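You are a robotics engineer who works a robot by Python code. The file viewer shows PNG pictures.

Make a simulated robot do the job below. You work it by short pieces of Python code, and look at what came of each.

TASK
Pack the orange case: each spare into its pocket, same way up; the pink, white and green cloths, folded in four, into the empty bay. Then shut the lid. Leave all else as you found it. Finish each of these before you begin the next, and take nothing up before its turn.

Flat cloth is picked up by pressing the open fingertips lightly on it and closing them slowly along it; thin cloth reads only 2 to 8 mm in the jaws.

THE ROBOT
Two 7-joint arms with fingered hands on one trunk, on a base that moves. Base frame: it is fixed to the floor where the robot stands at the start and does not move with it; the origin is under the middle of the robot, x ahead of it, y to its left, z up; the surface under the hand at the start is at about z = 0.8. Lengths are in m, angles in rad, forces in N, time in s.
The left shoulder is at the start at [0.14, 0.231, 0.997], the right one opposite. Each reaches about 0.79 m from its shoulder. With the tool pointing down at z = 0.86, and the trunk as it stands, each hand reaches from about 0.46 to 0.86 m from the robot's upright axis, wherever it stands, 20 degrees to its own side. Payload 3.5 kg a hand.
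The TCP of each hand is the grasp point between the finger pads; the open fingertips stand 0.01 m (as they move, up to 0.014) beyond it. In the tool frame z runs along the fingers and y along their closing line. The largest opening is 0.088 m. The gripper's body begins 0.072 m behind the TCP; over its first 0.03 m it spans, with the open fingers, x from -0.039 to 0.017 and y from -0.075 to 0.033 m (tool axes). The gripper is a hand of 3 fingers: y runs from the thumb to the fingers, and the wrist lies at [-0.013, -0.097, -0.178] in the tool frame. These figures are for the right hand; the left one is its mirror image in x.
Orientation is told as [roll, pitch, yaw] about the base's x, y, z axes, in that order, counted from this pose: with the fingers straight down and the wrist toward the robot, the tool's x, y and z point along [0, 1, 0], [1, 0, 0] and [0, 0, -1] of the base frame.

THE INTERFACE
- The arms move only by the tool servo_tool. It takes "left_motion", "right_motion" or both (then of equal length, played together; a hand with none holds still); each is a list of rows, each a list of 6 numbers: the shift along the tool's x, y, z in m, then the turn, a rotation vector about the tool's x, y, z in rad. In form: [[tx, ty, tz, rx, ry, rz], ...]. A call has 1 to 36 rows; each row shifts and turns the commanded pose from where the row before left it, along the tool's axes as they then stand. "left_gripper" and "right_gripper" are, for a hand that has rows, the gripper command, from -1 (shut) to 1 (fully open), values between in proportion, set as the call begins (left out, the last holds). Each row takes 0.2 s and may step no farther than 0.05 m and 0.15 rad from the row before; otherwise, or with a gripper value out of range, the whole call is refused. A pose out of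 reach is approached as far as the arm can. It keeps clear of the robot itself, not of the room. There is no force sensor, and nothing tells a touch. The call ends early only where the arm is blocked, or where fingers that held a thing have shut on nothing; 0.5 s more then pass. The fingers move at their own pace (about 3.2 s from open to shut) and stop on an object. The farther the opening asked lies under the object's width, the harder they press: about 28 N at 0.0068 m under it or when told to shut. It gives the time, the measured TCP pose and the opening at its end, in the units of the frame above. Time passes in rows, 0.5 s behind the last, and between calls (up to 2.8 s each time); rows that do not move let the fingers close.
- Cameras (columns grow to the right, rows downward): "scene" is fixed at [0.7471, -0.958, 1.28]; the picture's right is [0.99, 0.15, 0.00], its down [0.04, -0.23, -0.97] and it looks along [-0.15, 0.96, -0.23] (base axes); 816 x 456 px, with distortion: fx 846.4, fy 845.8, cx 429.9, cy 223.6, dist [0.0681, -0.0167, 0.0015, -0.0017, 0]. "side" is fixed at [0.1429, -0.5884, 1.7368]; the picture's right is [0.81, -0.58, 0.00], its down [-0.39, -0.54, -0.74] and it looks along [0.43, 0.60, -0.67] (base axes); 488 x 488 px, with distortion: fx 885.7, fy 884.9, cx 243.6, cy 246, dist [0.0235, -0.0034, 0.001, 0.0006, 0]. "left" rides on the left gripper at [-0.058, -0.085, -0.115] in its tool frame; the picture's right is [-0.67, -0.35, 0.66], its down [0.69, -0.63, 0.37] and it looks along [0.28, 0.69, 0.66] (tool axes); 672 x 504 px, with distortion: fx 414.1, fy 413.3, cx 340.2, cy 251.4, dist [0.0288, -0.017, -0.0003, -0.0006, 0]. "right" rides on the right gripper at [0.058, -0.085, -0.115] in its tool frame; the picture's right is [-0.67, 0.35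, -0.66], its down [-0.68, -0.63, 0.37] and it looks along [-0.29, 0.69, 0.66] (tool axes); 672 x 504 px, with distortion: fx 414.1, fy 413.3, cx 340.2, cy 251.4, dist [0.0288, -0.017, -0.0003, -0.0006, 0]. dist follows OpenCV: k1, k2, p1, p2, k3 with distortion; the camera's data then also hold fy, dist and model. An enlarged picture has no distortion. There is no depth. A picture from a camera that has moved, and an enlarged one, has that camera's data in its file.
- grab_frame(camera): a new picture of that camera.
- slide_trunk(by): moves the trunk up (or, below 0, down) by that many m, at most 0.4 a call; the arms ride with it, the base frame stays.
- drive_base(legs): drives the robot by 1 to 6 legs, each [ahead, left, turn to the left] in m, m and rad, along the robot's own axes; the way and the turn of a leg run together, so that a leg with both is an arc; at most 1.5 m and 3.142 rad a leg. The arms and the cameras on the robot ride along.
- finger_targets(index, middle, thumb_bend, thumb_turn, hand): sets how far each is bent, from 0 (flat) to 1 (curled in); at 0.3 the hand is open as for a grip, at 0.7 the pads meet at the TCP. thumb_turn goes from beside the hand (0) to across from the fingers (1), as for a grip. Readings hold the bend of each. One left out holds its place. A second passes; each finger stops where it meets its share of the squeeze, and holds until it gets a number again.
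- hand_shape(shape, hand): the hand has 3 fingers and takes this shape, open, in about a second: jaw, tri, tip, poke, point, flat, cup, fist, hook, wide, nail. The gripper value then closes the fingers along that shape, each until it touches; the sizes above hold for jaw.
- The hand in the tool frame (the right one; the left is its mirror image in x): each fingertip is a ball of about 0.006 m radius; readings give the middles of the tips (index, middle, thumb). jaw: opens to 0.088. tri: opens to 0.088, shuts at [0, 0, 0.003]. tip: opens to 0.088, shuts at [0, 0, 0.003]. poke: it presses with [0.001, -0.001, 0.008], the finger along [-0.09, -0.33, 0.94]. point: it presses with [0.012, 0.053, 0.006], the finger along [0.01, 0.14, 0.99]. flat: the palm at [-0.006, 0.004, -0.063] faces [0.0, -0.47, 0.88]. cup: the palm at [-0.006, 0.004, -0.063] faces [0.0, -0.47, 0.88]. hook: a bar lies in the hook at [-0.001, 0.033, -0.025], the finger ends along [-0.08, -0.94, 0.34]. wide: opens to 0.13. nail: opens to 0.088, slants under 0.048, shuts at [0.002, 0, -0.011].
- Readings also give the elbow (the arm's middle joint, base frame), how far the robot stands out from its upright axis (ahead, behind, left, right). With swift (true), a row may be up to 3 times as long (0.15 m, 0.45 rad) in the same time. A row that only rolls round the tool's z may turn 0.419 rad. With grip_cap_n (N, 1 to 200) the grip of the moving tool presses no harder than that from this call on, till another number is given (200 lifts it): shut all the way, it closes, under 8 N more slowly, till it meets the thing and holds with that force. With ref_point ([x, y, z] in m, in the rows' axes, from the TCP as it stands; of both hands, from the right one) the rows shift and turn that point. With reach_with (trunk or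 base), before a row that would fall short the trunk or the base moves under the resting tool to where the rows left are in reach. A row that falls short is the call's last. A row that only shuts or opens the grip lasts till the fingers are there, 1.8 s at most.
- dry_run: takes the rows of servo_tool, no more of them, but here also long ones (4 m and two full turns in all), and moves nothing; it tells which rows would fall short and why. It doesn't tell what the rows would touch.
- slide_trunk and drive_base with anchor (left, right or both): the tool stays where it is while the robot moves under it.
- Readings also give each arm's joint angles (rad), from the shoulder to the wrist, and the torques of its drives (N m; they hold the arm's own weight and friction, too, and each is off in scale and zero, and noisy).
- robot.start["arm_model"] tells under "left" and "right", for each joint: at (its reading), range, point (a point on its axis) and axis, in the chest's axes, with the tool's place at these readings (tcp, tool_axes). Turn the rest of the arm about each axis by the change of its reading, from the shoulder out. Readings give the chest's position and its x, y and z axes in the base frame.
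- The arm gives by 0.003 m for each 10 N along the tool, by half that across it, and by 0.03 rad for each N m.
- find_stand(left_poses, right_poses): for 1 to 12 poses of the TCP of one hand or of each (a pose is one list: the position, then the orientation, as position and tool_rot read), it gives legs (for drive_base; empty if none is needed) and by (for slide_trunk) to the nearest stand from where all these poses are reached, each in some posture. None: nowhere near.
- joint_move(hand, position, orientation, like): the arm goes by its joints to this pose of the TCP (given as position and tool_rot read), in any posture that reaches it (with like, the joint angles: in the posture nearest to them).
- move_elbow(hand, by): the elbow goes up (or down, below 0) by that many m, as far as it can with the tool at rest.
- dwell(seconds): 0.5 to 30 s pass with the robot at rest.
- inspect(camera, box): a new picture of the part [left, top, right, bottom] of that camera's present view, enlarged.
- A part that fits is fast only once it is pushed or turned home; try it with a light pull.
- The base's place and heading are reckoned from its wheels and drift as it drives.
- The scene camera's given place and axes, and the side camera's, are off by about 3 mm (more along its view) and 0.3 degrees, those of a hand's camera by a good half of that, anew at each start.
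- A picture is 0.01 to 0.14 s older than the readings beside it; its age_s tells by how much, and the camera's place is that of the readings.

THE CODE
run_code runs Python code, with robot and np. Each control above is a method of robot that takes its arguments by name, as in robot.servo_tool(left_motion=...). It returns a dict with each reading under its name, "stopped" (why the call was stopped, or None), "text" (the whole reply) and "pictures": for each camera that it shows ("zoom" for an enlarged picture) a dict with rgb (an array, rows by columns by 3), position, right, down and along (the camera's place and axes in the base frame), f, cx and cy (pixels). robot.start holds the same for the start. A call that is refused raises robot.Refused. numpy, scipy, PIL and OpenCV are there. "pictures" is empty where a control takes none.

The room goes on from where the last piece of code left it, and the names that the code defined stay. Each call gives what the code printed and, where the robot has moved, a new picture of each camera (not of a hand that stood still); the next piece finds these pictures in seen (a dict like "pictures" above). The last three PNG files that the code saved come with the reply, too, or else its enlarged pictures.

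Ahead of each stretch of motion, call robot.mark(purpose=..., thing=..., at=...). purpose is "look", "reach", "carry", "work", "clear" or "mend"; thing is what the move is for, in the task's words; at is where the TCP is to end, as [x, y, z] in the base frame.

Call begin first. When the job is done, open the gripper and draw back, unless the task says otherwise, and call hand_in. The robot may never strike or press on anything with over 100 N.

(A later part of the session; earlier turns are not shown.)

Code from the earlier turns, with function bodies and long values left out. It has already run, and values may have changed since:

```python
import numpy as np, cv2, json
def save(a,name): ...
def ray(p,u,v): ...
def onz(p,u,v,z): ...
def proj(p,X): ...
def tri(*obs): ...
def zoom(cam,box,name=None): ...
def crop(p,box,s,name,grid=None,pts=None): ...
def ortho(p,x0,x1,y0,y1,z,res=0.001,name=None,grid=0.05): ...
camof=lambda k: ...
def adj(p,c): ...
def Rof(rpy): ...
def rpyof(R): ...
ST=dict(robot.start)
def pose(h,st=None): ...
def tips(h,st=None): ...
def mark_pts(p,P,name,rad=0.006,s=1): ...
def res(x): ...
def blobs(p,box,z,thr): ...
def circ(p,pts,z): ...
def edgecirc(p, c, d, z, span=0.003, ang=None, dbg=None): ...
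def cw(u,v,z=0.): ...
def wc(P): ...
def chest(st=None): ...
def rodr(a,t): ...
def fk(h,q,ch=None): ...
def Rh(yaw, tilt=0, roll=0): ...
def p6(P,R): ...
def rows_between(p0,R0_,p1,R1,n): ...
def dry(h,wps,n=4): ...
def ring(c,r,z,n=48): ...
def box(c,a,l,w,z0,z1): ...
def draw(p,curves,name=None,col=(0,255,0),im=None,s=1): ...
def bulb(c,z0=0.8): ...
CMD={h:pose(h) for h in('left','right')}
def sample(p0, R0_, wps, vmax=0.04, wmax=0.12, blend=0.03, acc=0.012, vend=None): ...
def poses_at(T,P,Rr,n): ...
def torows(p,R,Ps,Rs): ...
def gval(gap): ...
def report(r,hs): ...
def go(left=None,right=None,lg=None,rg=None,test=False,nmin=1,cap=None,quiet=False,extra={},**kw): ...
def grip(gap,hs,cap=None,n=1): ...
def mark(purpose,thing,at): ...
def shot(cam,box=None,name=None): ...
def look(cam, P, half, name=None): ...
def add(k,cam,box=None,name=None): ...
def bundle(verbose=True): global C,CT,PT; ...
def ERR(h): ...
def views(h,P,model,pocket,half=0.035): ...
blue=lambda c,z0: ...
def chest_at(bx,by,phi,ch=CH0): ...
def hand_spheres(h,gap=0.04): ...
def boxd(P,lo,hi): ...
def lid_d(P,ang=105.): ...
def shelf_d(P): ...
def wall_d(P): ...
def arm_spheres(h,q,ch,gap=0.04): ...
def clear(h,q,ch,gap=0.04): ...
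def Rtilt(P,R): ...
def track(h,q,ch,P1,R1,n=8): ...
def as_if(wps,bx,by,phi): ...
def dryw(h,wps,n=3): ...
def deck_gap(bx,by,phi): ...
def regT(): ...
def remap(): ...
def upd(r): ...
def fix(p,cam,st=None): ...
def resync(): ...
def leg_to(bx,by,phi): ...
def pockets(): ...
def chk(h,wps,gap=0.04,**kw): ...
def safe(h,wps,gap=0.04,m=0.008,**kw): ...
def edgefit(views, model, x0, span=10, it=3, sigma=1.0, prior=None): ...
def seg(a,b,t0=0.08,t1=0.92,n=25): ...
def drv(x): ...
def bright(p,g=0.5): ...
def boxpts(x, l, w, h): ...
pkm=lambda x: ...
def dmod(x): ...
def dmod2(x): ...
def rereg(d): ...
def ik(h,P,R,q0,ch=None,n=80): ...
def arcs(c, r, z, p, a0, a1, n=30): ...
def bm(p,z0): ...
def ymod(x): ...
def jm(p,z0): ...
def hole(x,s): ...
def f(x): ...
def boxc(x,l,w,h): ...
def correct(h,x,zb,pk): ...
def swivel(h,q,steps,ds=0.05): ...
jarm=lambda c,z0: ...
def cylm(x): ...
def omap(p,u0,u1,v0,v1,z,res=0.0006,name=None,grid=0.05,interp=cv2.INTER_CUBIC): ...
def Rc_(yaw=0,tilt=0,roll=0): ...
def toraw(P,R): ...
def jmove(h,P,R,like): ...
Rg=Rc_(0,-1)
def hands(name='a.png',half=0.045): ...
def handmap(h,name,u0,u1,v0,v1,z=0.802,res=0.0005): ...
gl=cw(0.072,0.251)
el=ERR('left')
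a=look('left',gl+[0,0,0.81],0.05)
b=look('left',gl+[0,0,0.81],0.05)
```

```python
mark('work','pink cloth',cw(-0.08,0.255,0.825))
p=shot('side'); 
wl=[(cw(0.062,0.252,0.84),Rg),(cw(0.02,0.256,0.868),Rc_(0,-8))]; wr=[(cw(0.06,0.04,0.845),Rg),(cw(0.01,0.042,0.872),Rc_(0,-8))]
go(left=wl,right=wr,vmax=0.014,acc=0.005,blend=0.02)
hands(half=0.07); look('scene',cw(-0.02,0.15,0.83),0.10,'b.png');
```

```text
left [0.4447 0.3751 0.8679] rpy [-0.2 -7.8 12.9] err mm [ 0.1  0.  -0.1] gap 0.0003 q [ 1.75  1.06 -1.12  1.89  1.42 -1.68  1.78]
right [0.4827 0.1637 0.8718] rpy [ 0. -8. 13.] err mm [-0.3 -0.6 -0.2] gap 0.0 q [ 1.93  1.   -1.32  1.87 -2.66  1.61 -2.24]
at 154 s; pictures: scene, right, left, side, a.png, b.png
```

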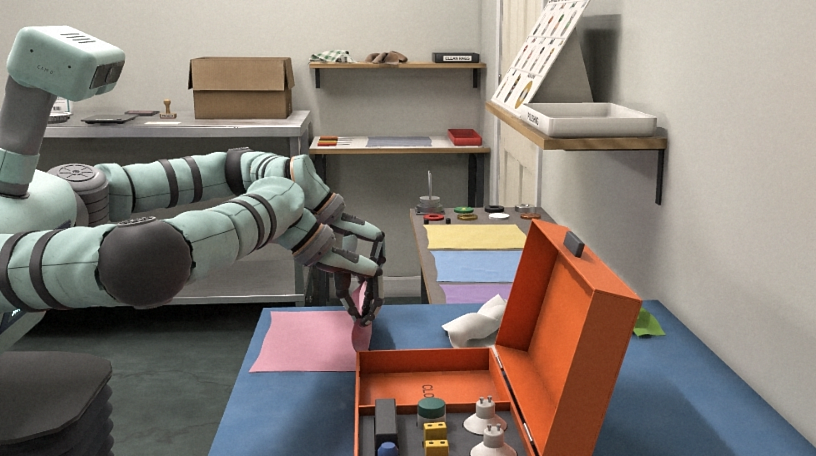

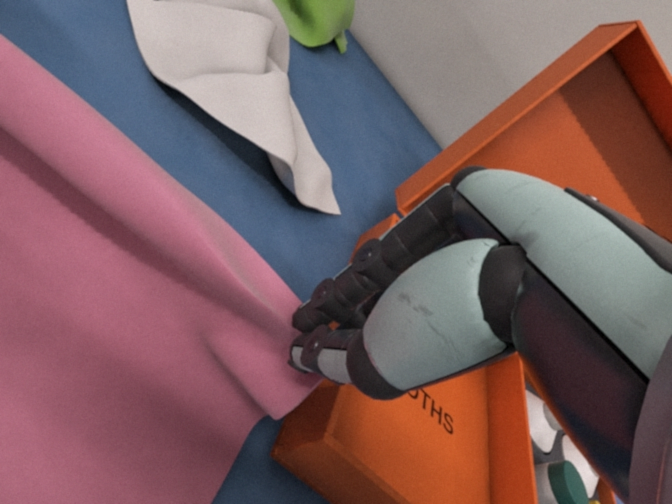

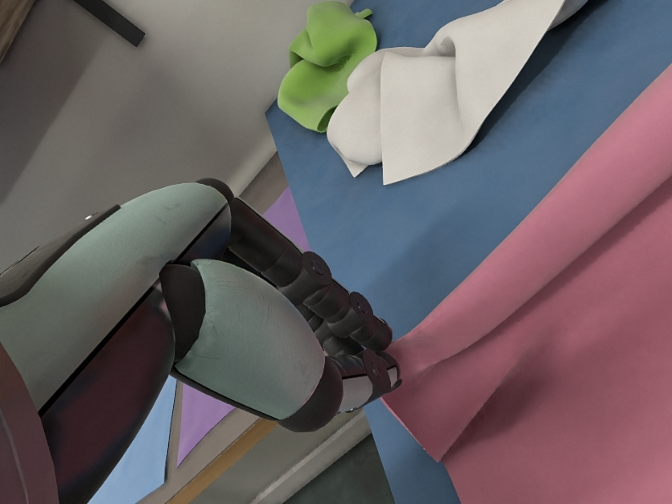

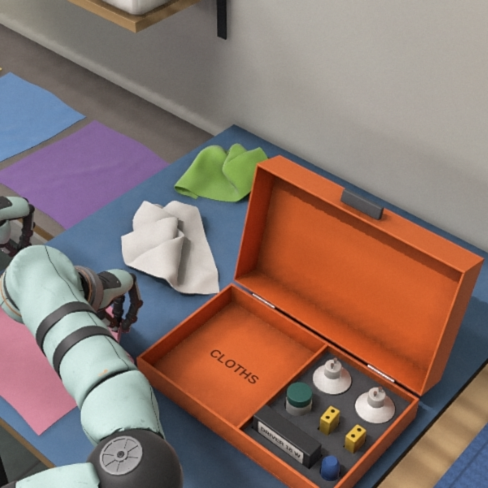

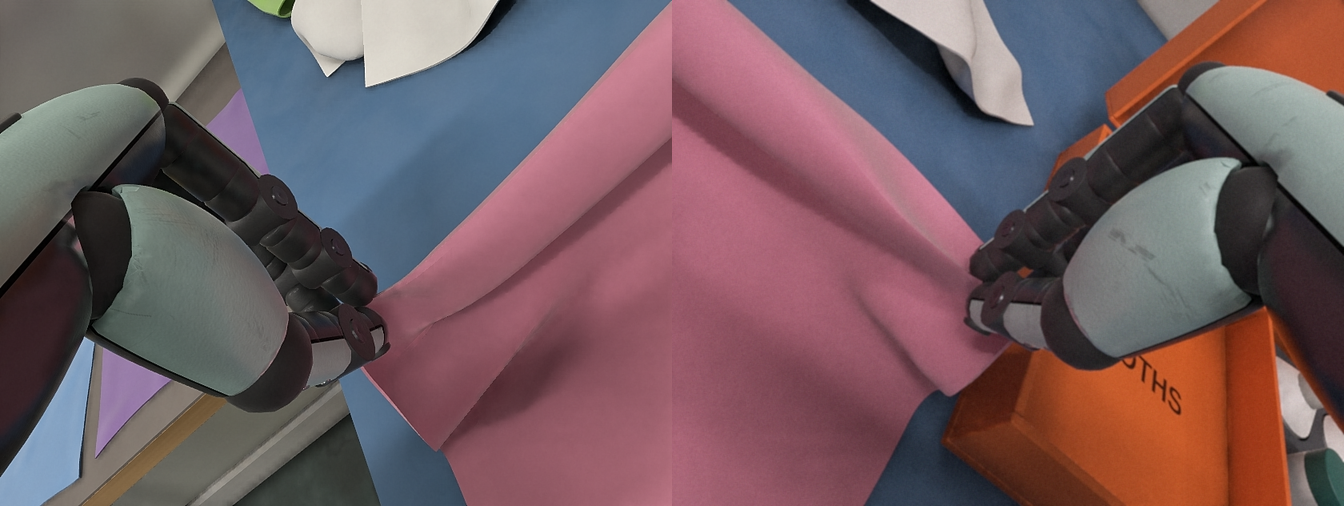

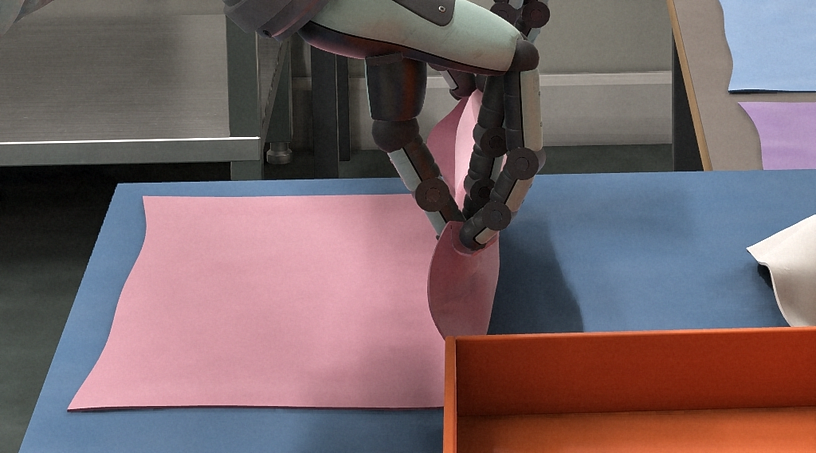

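```python
p=look('scene',cw(-0.02,0.15,0.83),0.10)
print('near right',wc(onz(p,67,409,0.802)).round(3),'near left',wc(onz(p,143,196,0.802)).round(3))
for t,yi in[(-20,0),(-28,0),(-35,0),(-35,10),(-35,20),(-45,20)]:
    wl=[(cw(-0.04,0.262,0.86),Rc_(-yi/2,t/2-5)),(cw(-0.095,0.266,0.826),Rc_(-yi,t)),(cw(-0.14,0.266,0.82),Rc_(-yi,t*0.6))]; wr=[(cw(-0.05,0.046,0.862),Rc_(yi/2,t/2-5)),(cw(-0.105,0.05,0.826),Rc_(yi,t)),(cw(-0.145,0.05,0.82),Rc_(yi,t*0.6))]
    print(t,yi,'L',dryw('left',wl)[:110]); print('      R',dryw('right',wr)[:110])
```

```text
near right [-0.154  0.026  0.802] near left [-0.151  0.285  0.802]
-20 0 L every row is in reach
      R every row is in reach
-28 0 L left hand would fall short: row 8, 9 (row 8: joint 4 at its end (1 is at the shoulder); short by 0.006 m and 0
      R right hand would fall short: row 6 (row 6: joint 3, 5 at its end (1 is at the shoulder); short by 0.023 m and 
-35 0 L left hand would fall short: row 7, 8, 9 (row 7: joint 4 at its end (1 is at the shoulder); short by 0.011 m an
      R right hand would fall short: row 4, 5, 6 (row 4: joint 3, 5 at its end (1 is at the shoulder); short by 0.005 
-35 10 L left hand would fall short: row 6, 7, 8, 9 (row 6: joint 4 at its end (1 is at the shoulder); short by 0.008 m
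      R right hand would fall short: row 4, 5, 6 (row 4: joint 5 at its end (1 is at the shoulder); short by 0.021 m a
-35 20 L left hand would fall short: row 7, 8, 9 (row 7: joint 4 at its end (1 is at the shoulder); short by 0.011 m an
      R right hand would fall short: row 3, 4, 5, 6 (row 3: joint 5 at its end (1 is at the shoulder); short by 0.006 
-45 20 L left hand would fall short: row 7, 8, 9 (row 7: joint 4 at its end (1 is at the shoulder); short by 0.013 m an
      R right hand would fall short: row 3, 4, 5, 6 (row 3: joint 5 at its end (1 is at the shoulder); short by 0.018
at 154 s; pictures: scene, side, 437_zoom.png
```

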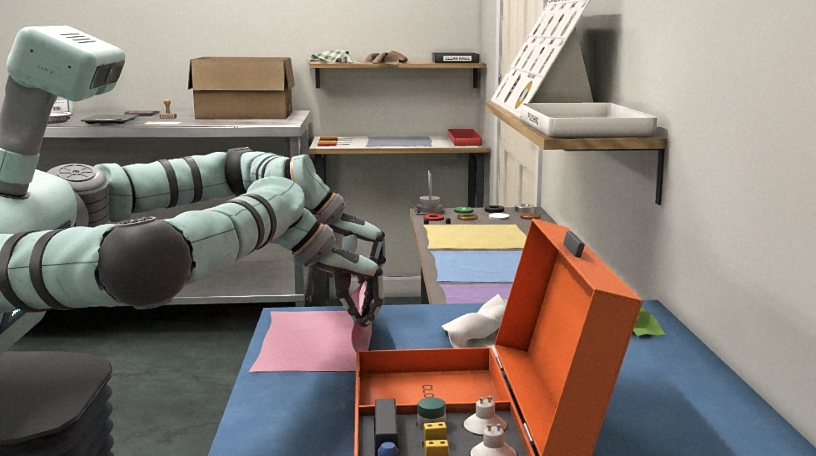

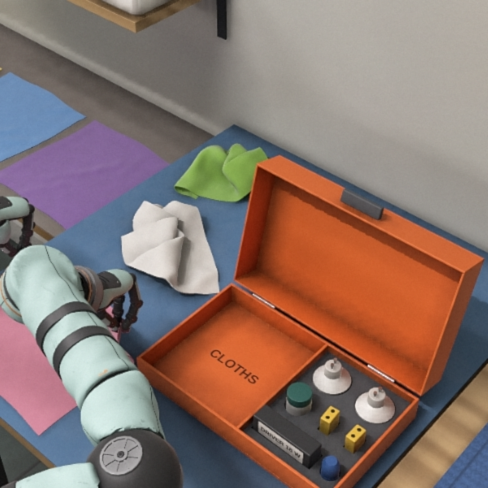

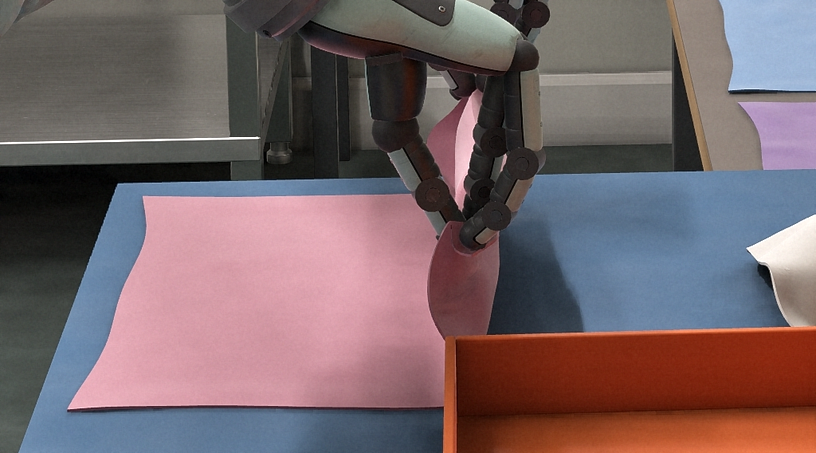

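```python
wl=[(cw(-0.045,0.261,0.862),Rc_(0,-15)),(cw(-0.10,0.264,0.828),Rc_(0,-20))]; wr=[(cw(-0.055,0.045,0.864),Rc_(0,-15)),(cw(-0.11,0.048,0.828),Rc_(0,-20))]
go(left=wl,right=wr,vmax=0.016,acc=0.005,blend=0.025)
hands(half=0.08); look('scene',cw(-0.09,0.12,0.82),0.065,'b.png');
```

```text
left [0.3254 0.3561 0.8278] rpy [ -0.2 -19.8  13. ] err mm [-0.4  0.2 -0.2] gap 0.0003 q [ 1.61  1.17 -1.23  2.48  1.18 -2.    2.36]
right [0.3644 0.1431 0.8278] rpy [  0.2 -20.1  13.1] err mm [-0.3 -0.  -0.2] gap 0.0 q [ 2.72  0.7  -2.37  2.41 -2.87  1.36 -0.95]
at 156 s; pictures: scene, right, left, side, a.png, b.png
```

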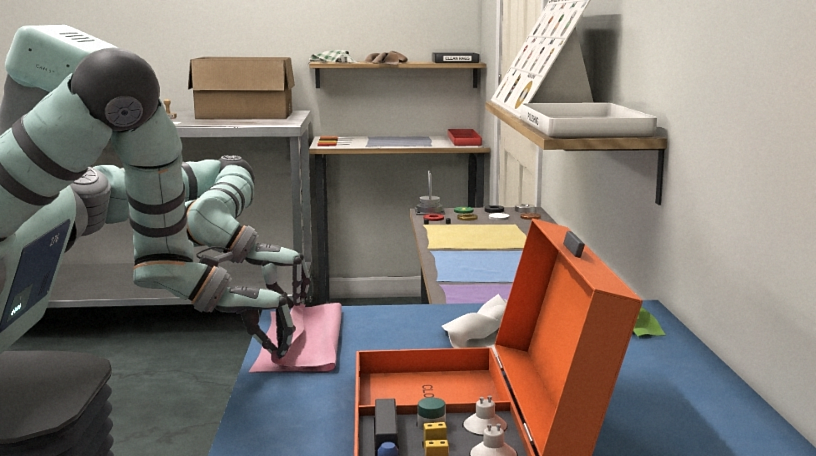

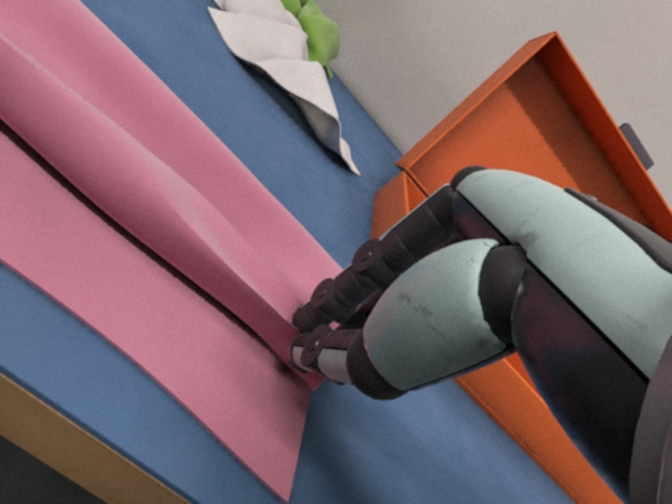

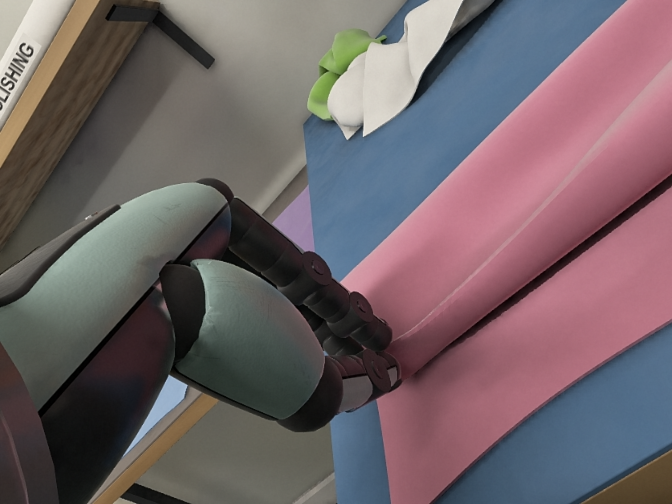

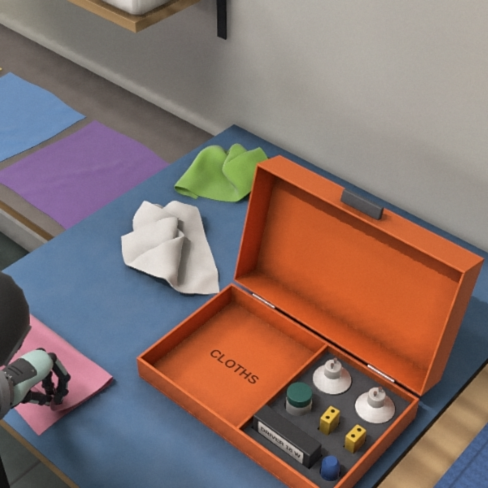

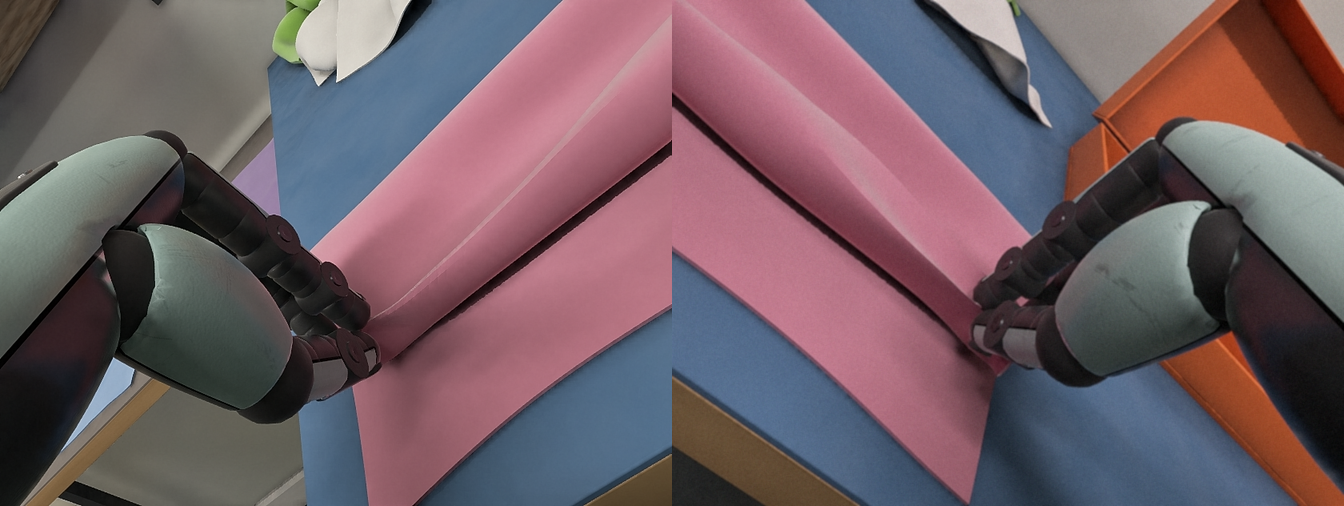

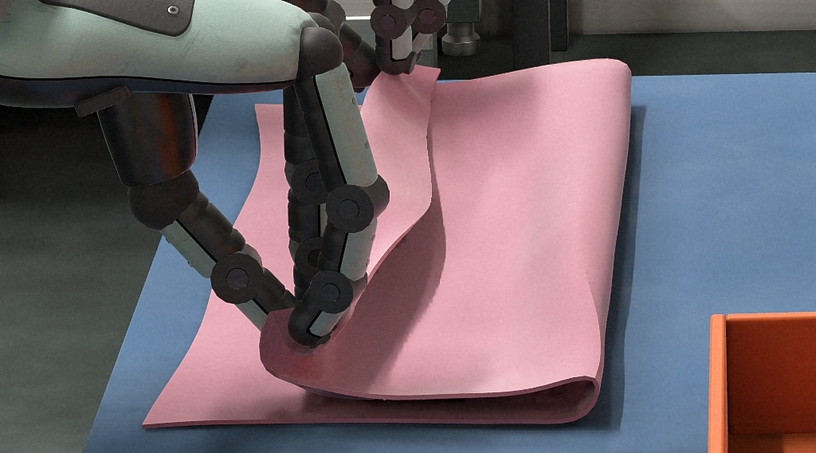

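```python
wl=[(cw(-0.104,0.264,0.838),Rc_(0,-14))]; wr=[(cw(-0.114,0.048,0.838),Rc_(0,-14))]
go(left=wl,right=wr,lg=0.06,rg=0.06,nmin=9,vmax=0.01)
hands(half=0.09); look('scene',cw(-0.09,0.12,0.82),0.065,'b.png');
```

```text
left [0.3217 0.3547 0.8377] rpy [  0.  -14.   12.9] err mm [-0.2 -0.3 -0.3] gap 0.0586 q [ 1.68  1.19 -1.19  2.45  1.35 -1.96  2.3 ]
right [0.3609 0.1426 0.8378] rpy [  0.2 -14.   13. ] err mm [ 0.1  0.4 -0.2] gap 0.0614 q [ 2.63  0.87 -2.2   2.39 -2.7   1.35 -1.23]
at 158 s; pictures: scene, right, left, side, a.png, b.png
```

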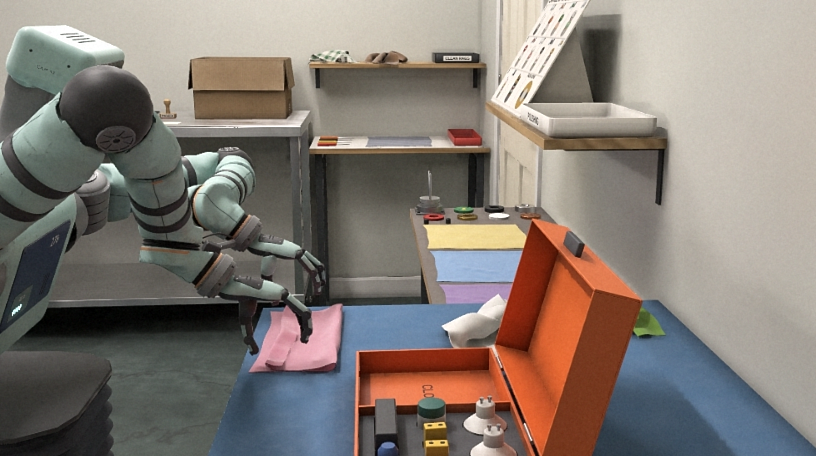

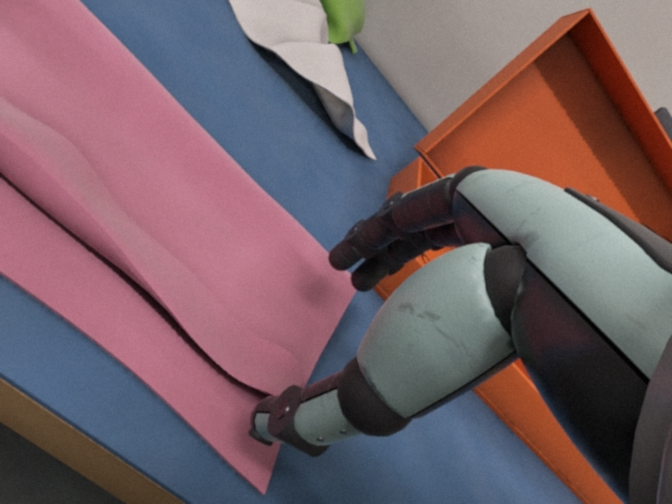

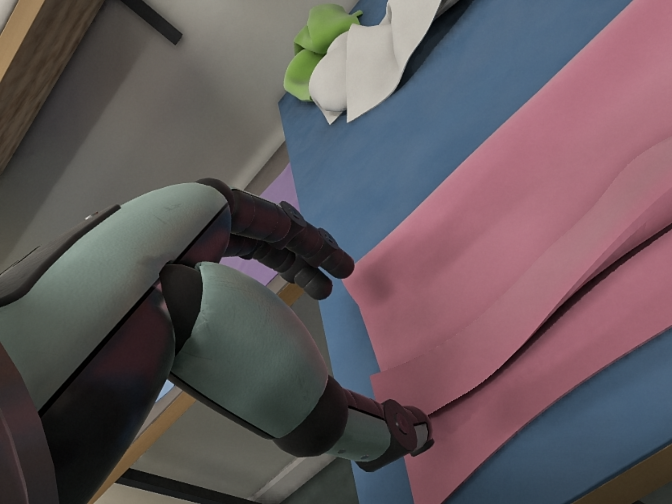

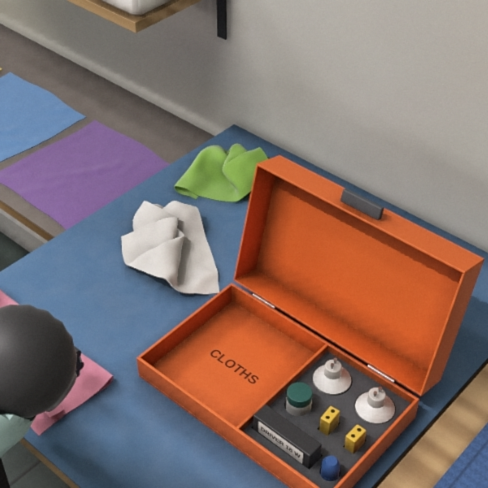

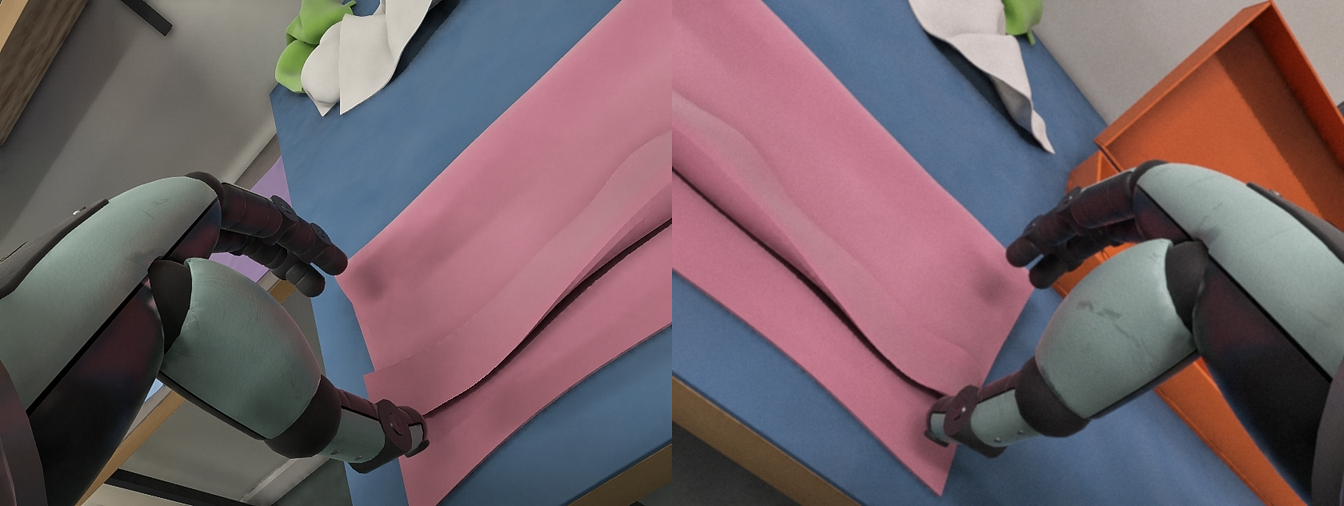

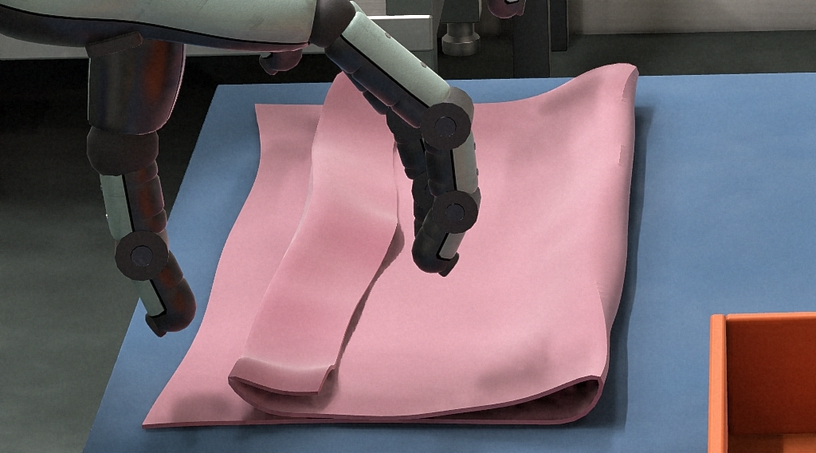

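```python
a=handmap('left',None,-0.19,0.02,0.0,0.32,z=0.808); b=handmap('right',None,-0.19,0.02,0.0,0.32,z=0.808); save(np.vstack([a,b]),'a.png')
for t in(4,8,12):
    w=lambda v:[(cw(-0.105,v,0.822),Rc_(0,t)),(cw(-0.15,v,0.821),Rc_(0,t)),(cw(-0.185,v,0.824),Rc_(0,t))]
    print(t,dryw('left',w(0.25))[:120],'|',dryw('right',w(0.06))[:120])
print(ST['left_fingertips'],ST['right_fingertips'],ST['time_s'])
```

```text
4 every row is in reach | every row is in reach
8 every row is in reach | every row is in reach
12 every row is in reach | every row is in reach
[[-0.0055, 0.0363, 0.0035], [0.0096, 0.0359, 0.0031], [0.0, -0.0374, 0.0022]] [[0.0048, 0.0352, 0.0032], [-0.0088, 0.0361, 0.0034], [0.0001, -0.037, 0.0029]] 158.4
at 158 s; pictures: scene, side, a.png
```

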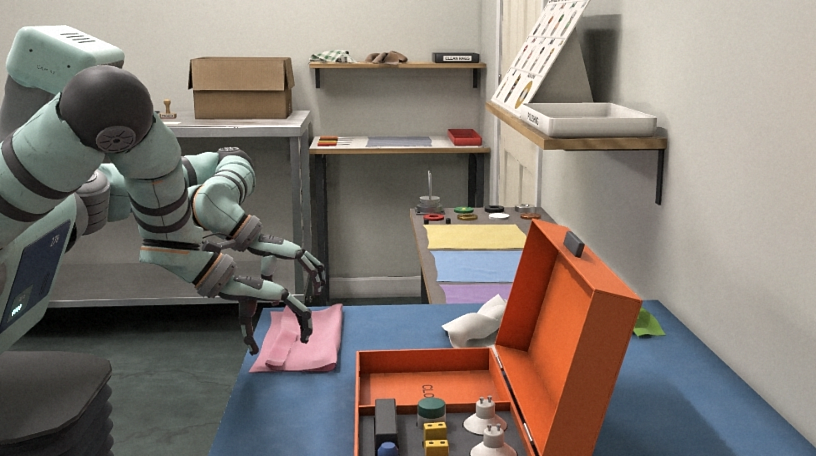

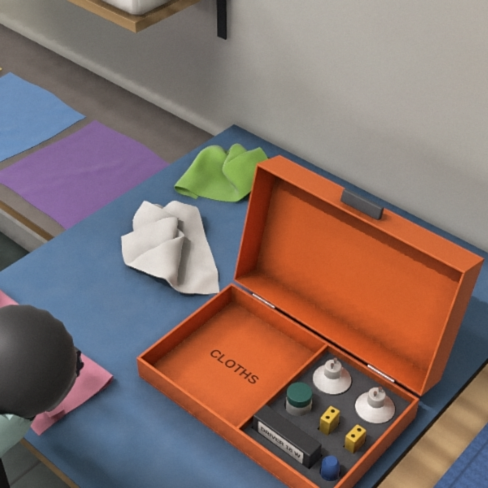

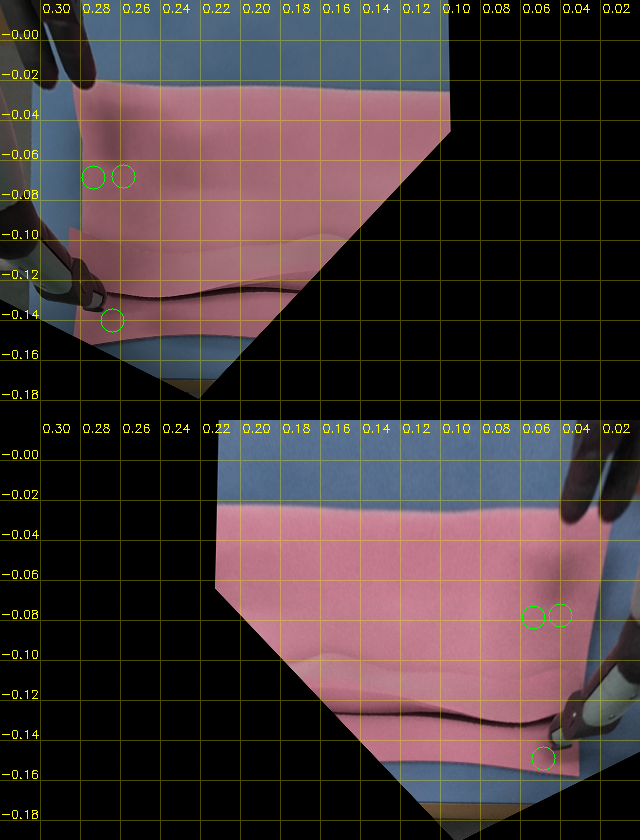

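```python
mark('mend','pink cloth',cw(-0.18,0.25,0.822))
w=lambda v:[(cw(-0.116,v,0.8205),Rc_(0,8),0.012),(cw(-0.155,v,0.8205),Rc_(0,8),0.008)]
go(left=w(0.252),right=w(0.062),vmax=0.02,acc=0.005,blend=0.004)
for h in CMD: print(ST[h+'_joint torques'])
hands(half=0.09); look('scene',cw(-0.1,0.12,0.82),0.06,'b.png');
```

```text
left [0.2746 0.3319 0.8204] rpy [ 0.1  7.8 12.9] err mm [-0.4  0.1 -0.1] gap 0.0589 q [ 1.78  1.17 -1.21  2.38  1.78 -1.91  2.26]
right [0.3175 0.1459 0.8203] rpy [-0.1  8.  13. ] err mm [-0.2 -0.8 -0.2] gap 0.0614 q [ 2.59  0.91 -2.09  2.28 -2.13  1.14 -1.53]
[10.44, 2.5, 4.37, -0.95, -0.15, -0.13, 0.0]
[10.46, 2.24, 3.92, -2.84, -0.14, -0.1, 0.11]
at 161 s; pictures: scene, right, left, side, a.png, b.png
```

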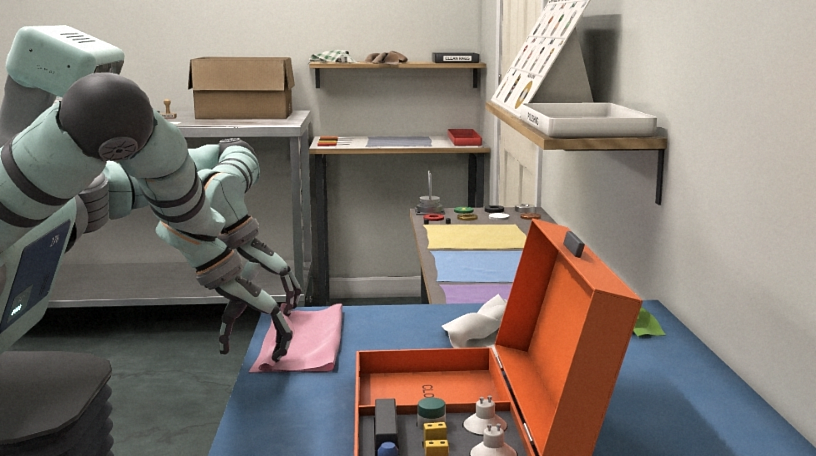

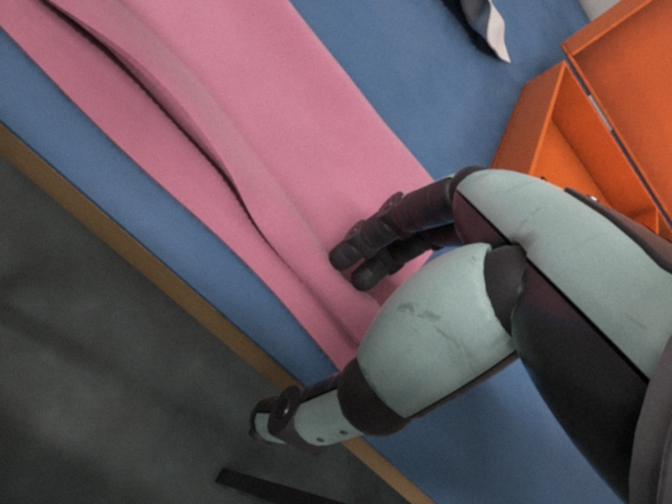

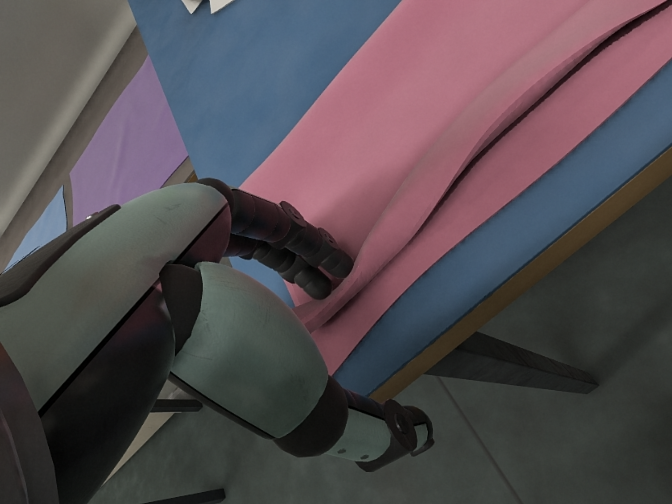

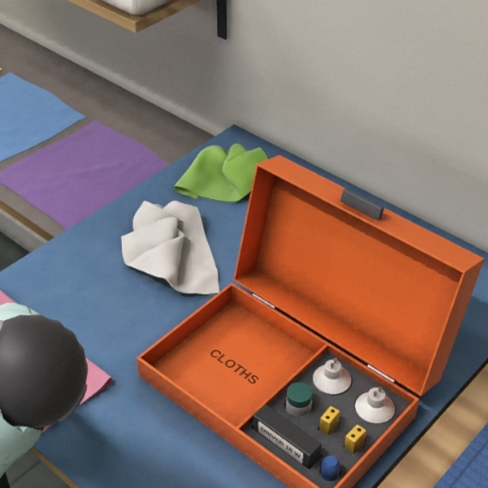

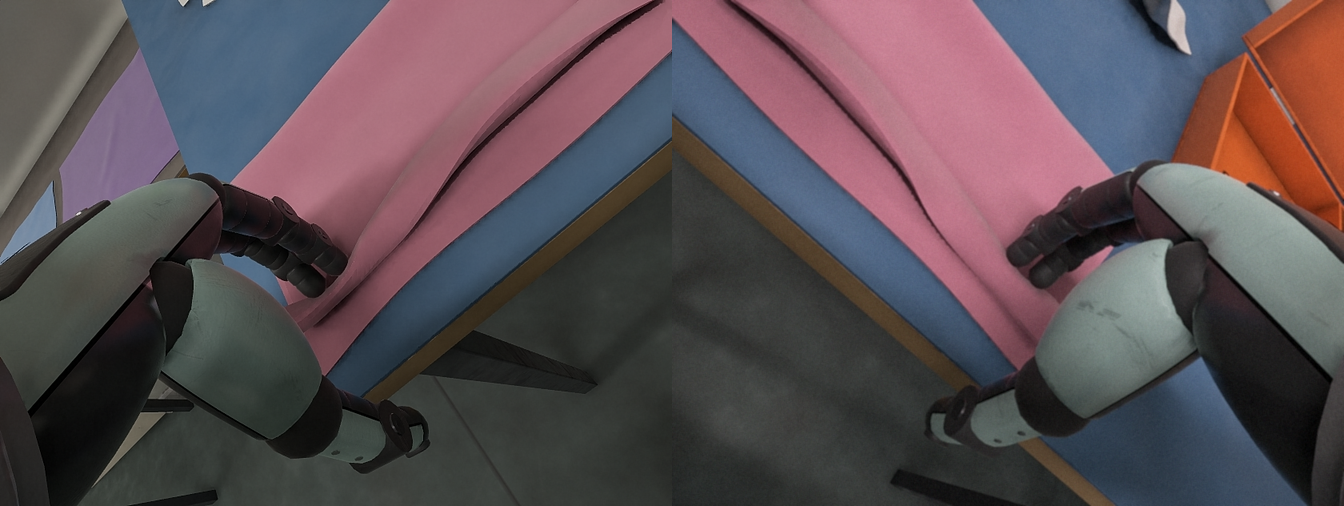

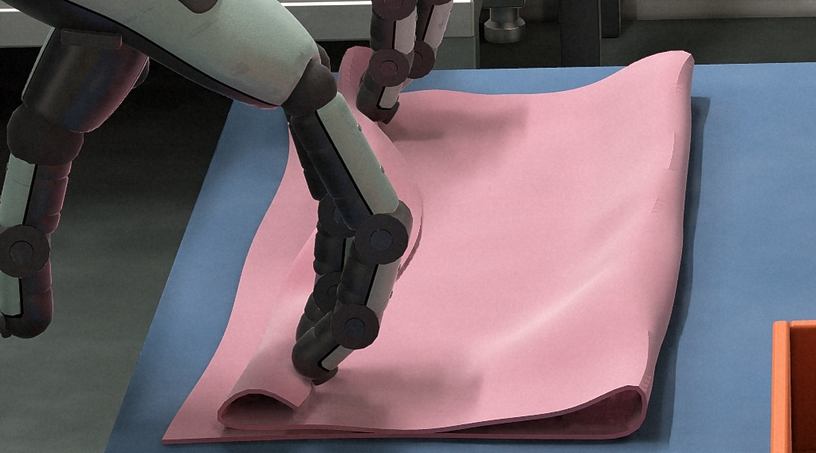

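```python
w=lambda v:[(cw(-0.163,v,0.827),Rc_(0,8)),(cw(-0.192,v,0.829),Rc_(0,9))]
r=go(left=w(0.252),right=w(0.062),vmax=0.007,acc=0.004,blend=0.004,test=True); assert 'short' not in r['text']
go(left=w(0.252),right=w(0.062),vmax=0.007,acc=0.004,blend=0.004)
hands(half=0.09); look('scene',cw(-0.11,0.12,0.82),0.06,'b.png');
```

```text
7 rows: every row is in reach
left [0.2383 0.3231 0.8286] rpy [ 0.1  8.8 12.9] err mm [-0.6 -0.4 -0.4] gap 0.0589 q [ 1.85  1.18 -1.23  2.5   1.87 -1.94  2.39]
right [0.2822 0.1378 0.8283] rpy [-0.  9. 13.] err mm [ 0.6 -0.5 -0.7] gap 0.0614 q [ 2.64  0.92 -2.05  2.39 -2.12  1.19 -1.47]
at 163 s; pictures: scene, right, left, side, a.png, b.png
```

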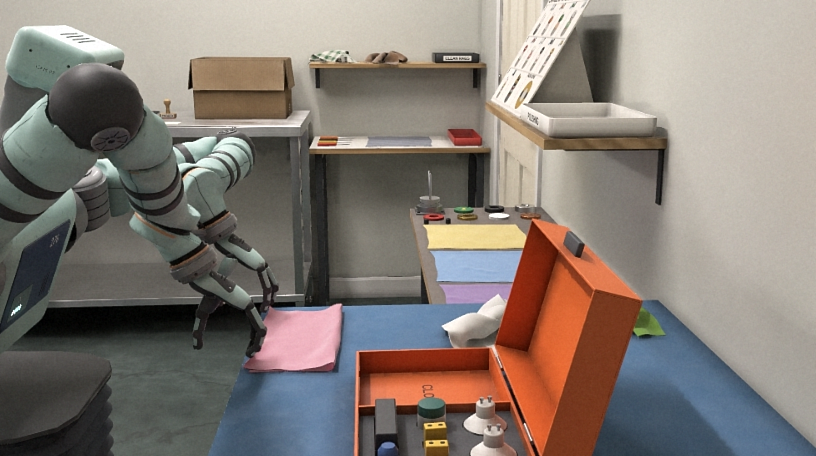

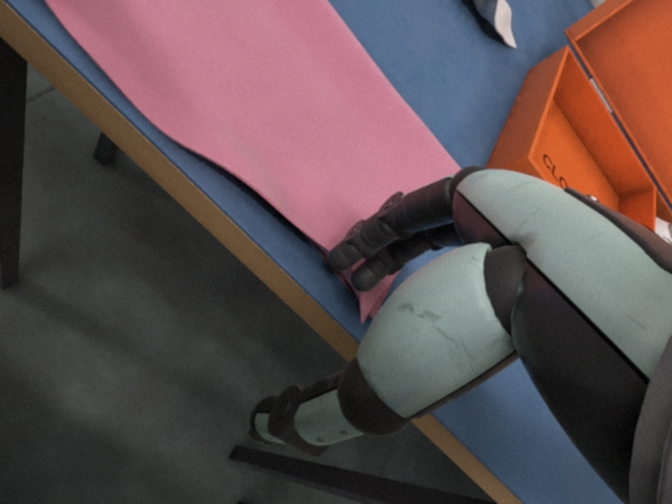

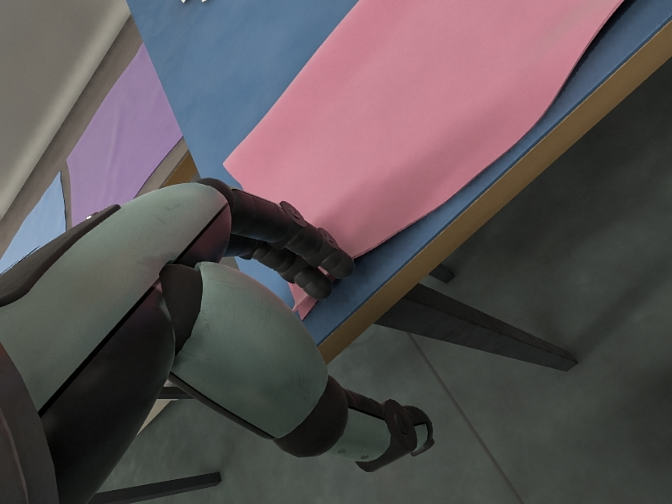

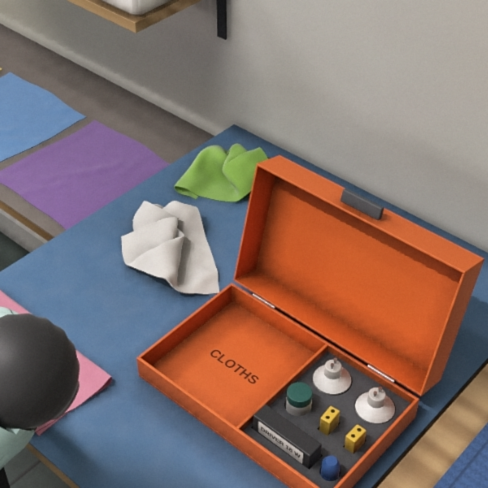

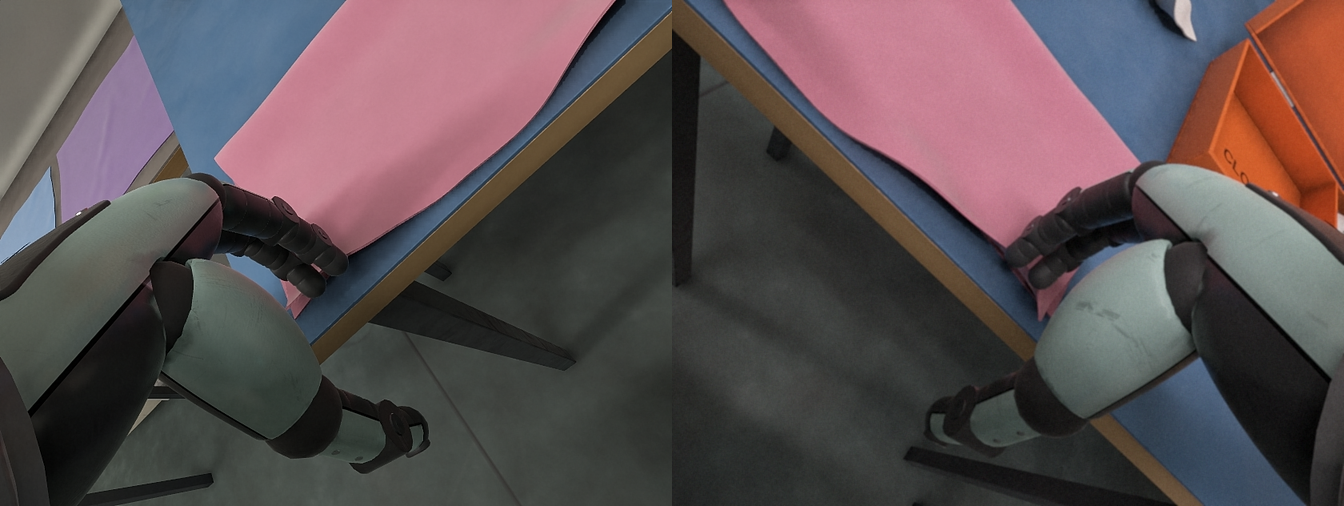

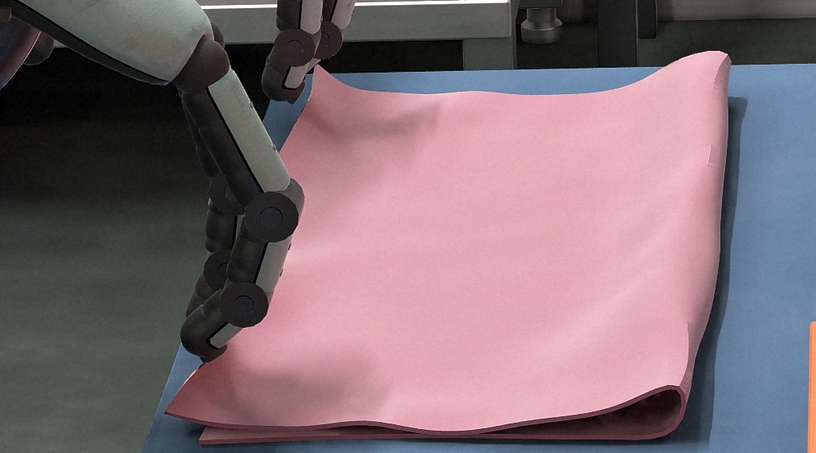

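```python
a=handmap('left',None,-0.19,0.02,0.0,0.32,z=0.806); b=handmap('right',None,-0.19,0.02,0.0,0.32,z=0.806); save(np.vstack([a,b]),'a.png')
def plan(uu,ub,yaw): return [(cw(uu,0.154,0.88),Rc_(yaw)),(cw(uu,0.154,0.812),Rc_(yaw)),(cw(uu,0.154,0.98),Rc_(yaw)),(cw(ub,-0.025,0.96),Rc_(yaw)),(cw(ub,-0.145,0.845),Rc_(yaw))]
for ya_ in(-90,-75):
    print('L far',ya_,dryw('left',plan(-0.045,0.14,ya_))[:150]); print('L near',ya_,dryw('left',plan(-0.14,0.045,ya_))[:150])
for ya_ in(90,70,50):
    print('R far',ya_,dryw('right',plan(-0.045,0.14,ya_))[:150]); print('R near',ya_,dryw('right',plan(-0.14,0.045,ya_))[:150])
# the same with the right wrist turned over (mirror of the left arm)
for uu,ub in[(-0.045,0.14),(-0.14,0.045)]:
    q=np.array([1.35,1.05,-0.5,2.2,2.4,-1.7,0.2]); out=[]
    for P,R in plan(uu,ub,85):
        q,e=track('right',q,chest(),P,R); out.append((round(e,3),q.round(1).tolist()))
    print(uu,out)
```

```text
L far -90 left hand would fall short: row 11, 12, 13, 14, 15 (row 11: the arm is stretched; short by 0.052 m and 0.0 rad; no clear posture reaches the last pose
L near -90 left hand would fall short: row 12, 13, 14, 15 (row 12: the arm is stretched; short by 0.044 m and 0.0 rad; no clear posture reaches the last pose fro
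L far -75 left hand would fall short: row 11, 12, 13, 14, 15 (row 11: the arm is stretched; short by 0.026 m and 0.0 rad; no clear posture reaches the last pose
L near -75 left hand would fall short: row 12, 13, 14, 15 (row 12: the arm is stretched; short by 0.02 m and 0.0 rad; no clear posture reaches the last pose from
R far 90 right hand would fall short: row 3, 4, 5, 6, 7, 8, 9, 10, 11, 12, 13, 14, 15 (row 3: joint 7 at its end (1 is at the shoulder); short by 0.063 m and 0
R near 90 right hand would fall short: row 3, 4, 5, 6, 7, 8, 9, 10, 11, 12, 13, 14, 15 (row 3: joint 7 at its end (1 is at the shoulder); short by 0.029 m and 0
R far 70 right hand would fall short: row 3, 4, 5, 6, 7, 8, 9, 10, 11, 12, 13, 14, 15 (row 3: joint 7 at its end (1 is at the shoulder); short by 0.034 m and 0
R near 70 right hand would fall short: row 3, 7, 8, 9, 10, 11, 12, 13, 14, 15 (row 3: joint 7 at its end (1 is at the shoulder); short by 0.003 m and 0.035 rad;
R far 50 right hand would fall short: row 9, 10, 11, 12, 13, 14, 15 (row 9: joint 7 at its end (1 is at the shoulder); short by 0.037 m and 0.0 rad; another po
R near 50 right hand would fall short: row 10, 11, 12, 13, 14, 15 (row 10: joint 7 at its end (1 is at the shoulder); short by 0.015 m and 0.0 rad; another post
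-0.045 [(np.float64(0.0), [1.7, 0.6, -0.8, 1.5, 2.1, -1.7, 0.1]), (np.float64(0.0), [1.5, 0.6, -0.8, 1.5, 2.0, -1.6, 0.0]), (np.float64(0.0), [1.9, 0.6, -0.7, 1.3, 2.3, -1.9, 0.2]), (np.float64(0.049), [2.1, 0.5, 0.2, 0.1, 1.4, -2.0, -0.7]), (np.float64(0.054), [1.9, 0.6, 0.6, 0.1, 0.9, -2.0, -1.0])]
-0.14 [(np.float64(0.0), [1.6, 0.8, -0.8, 1.9, 2.1, -1.5, 0.4]), (np.float64(0.0), [1.5, 0.8, -0.9, 1.9, 1.9, -1.4, 0.3]), (np.float64(0.0), [1.9, 0.8, -0.8, 1.8, 2.3, -1.6, 0.4]), (np.float64(0.0), [1.8, 0.8, -0.6, 0.9, 2.5, -2.1, -0.2]), (np.float64(0.0), [1.5, 0.9, -0.4, 0.8, 2.4, -2.2, -0.5])]
at 163 s; pictures: scene, side, a.png
```

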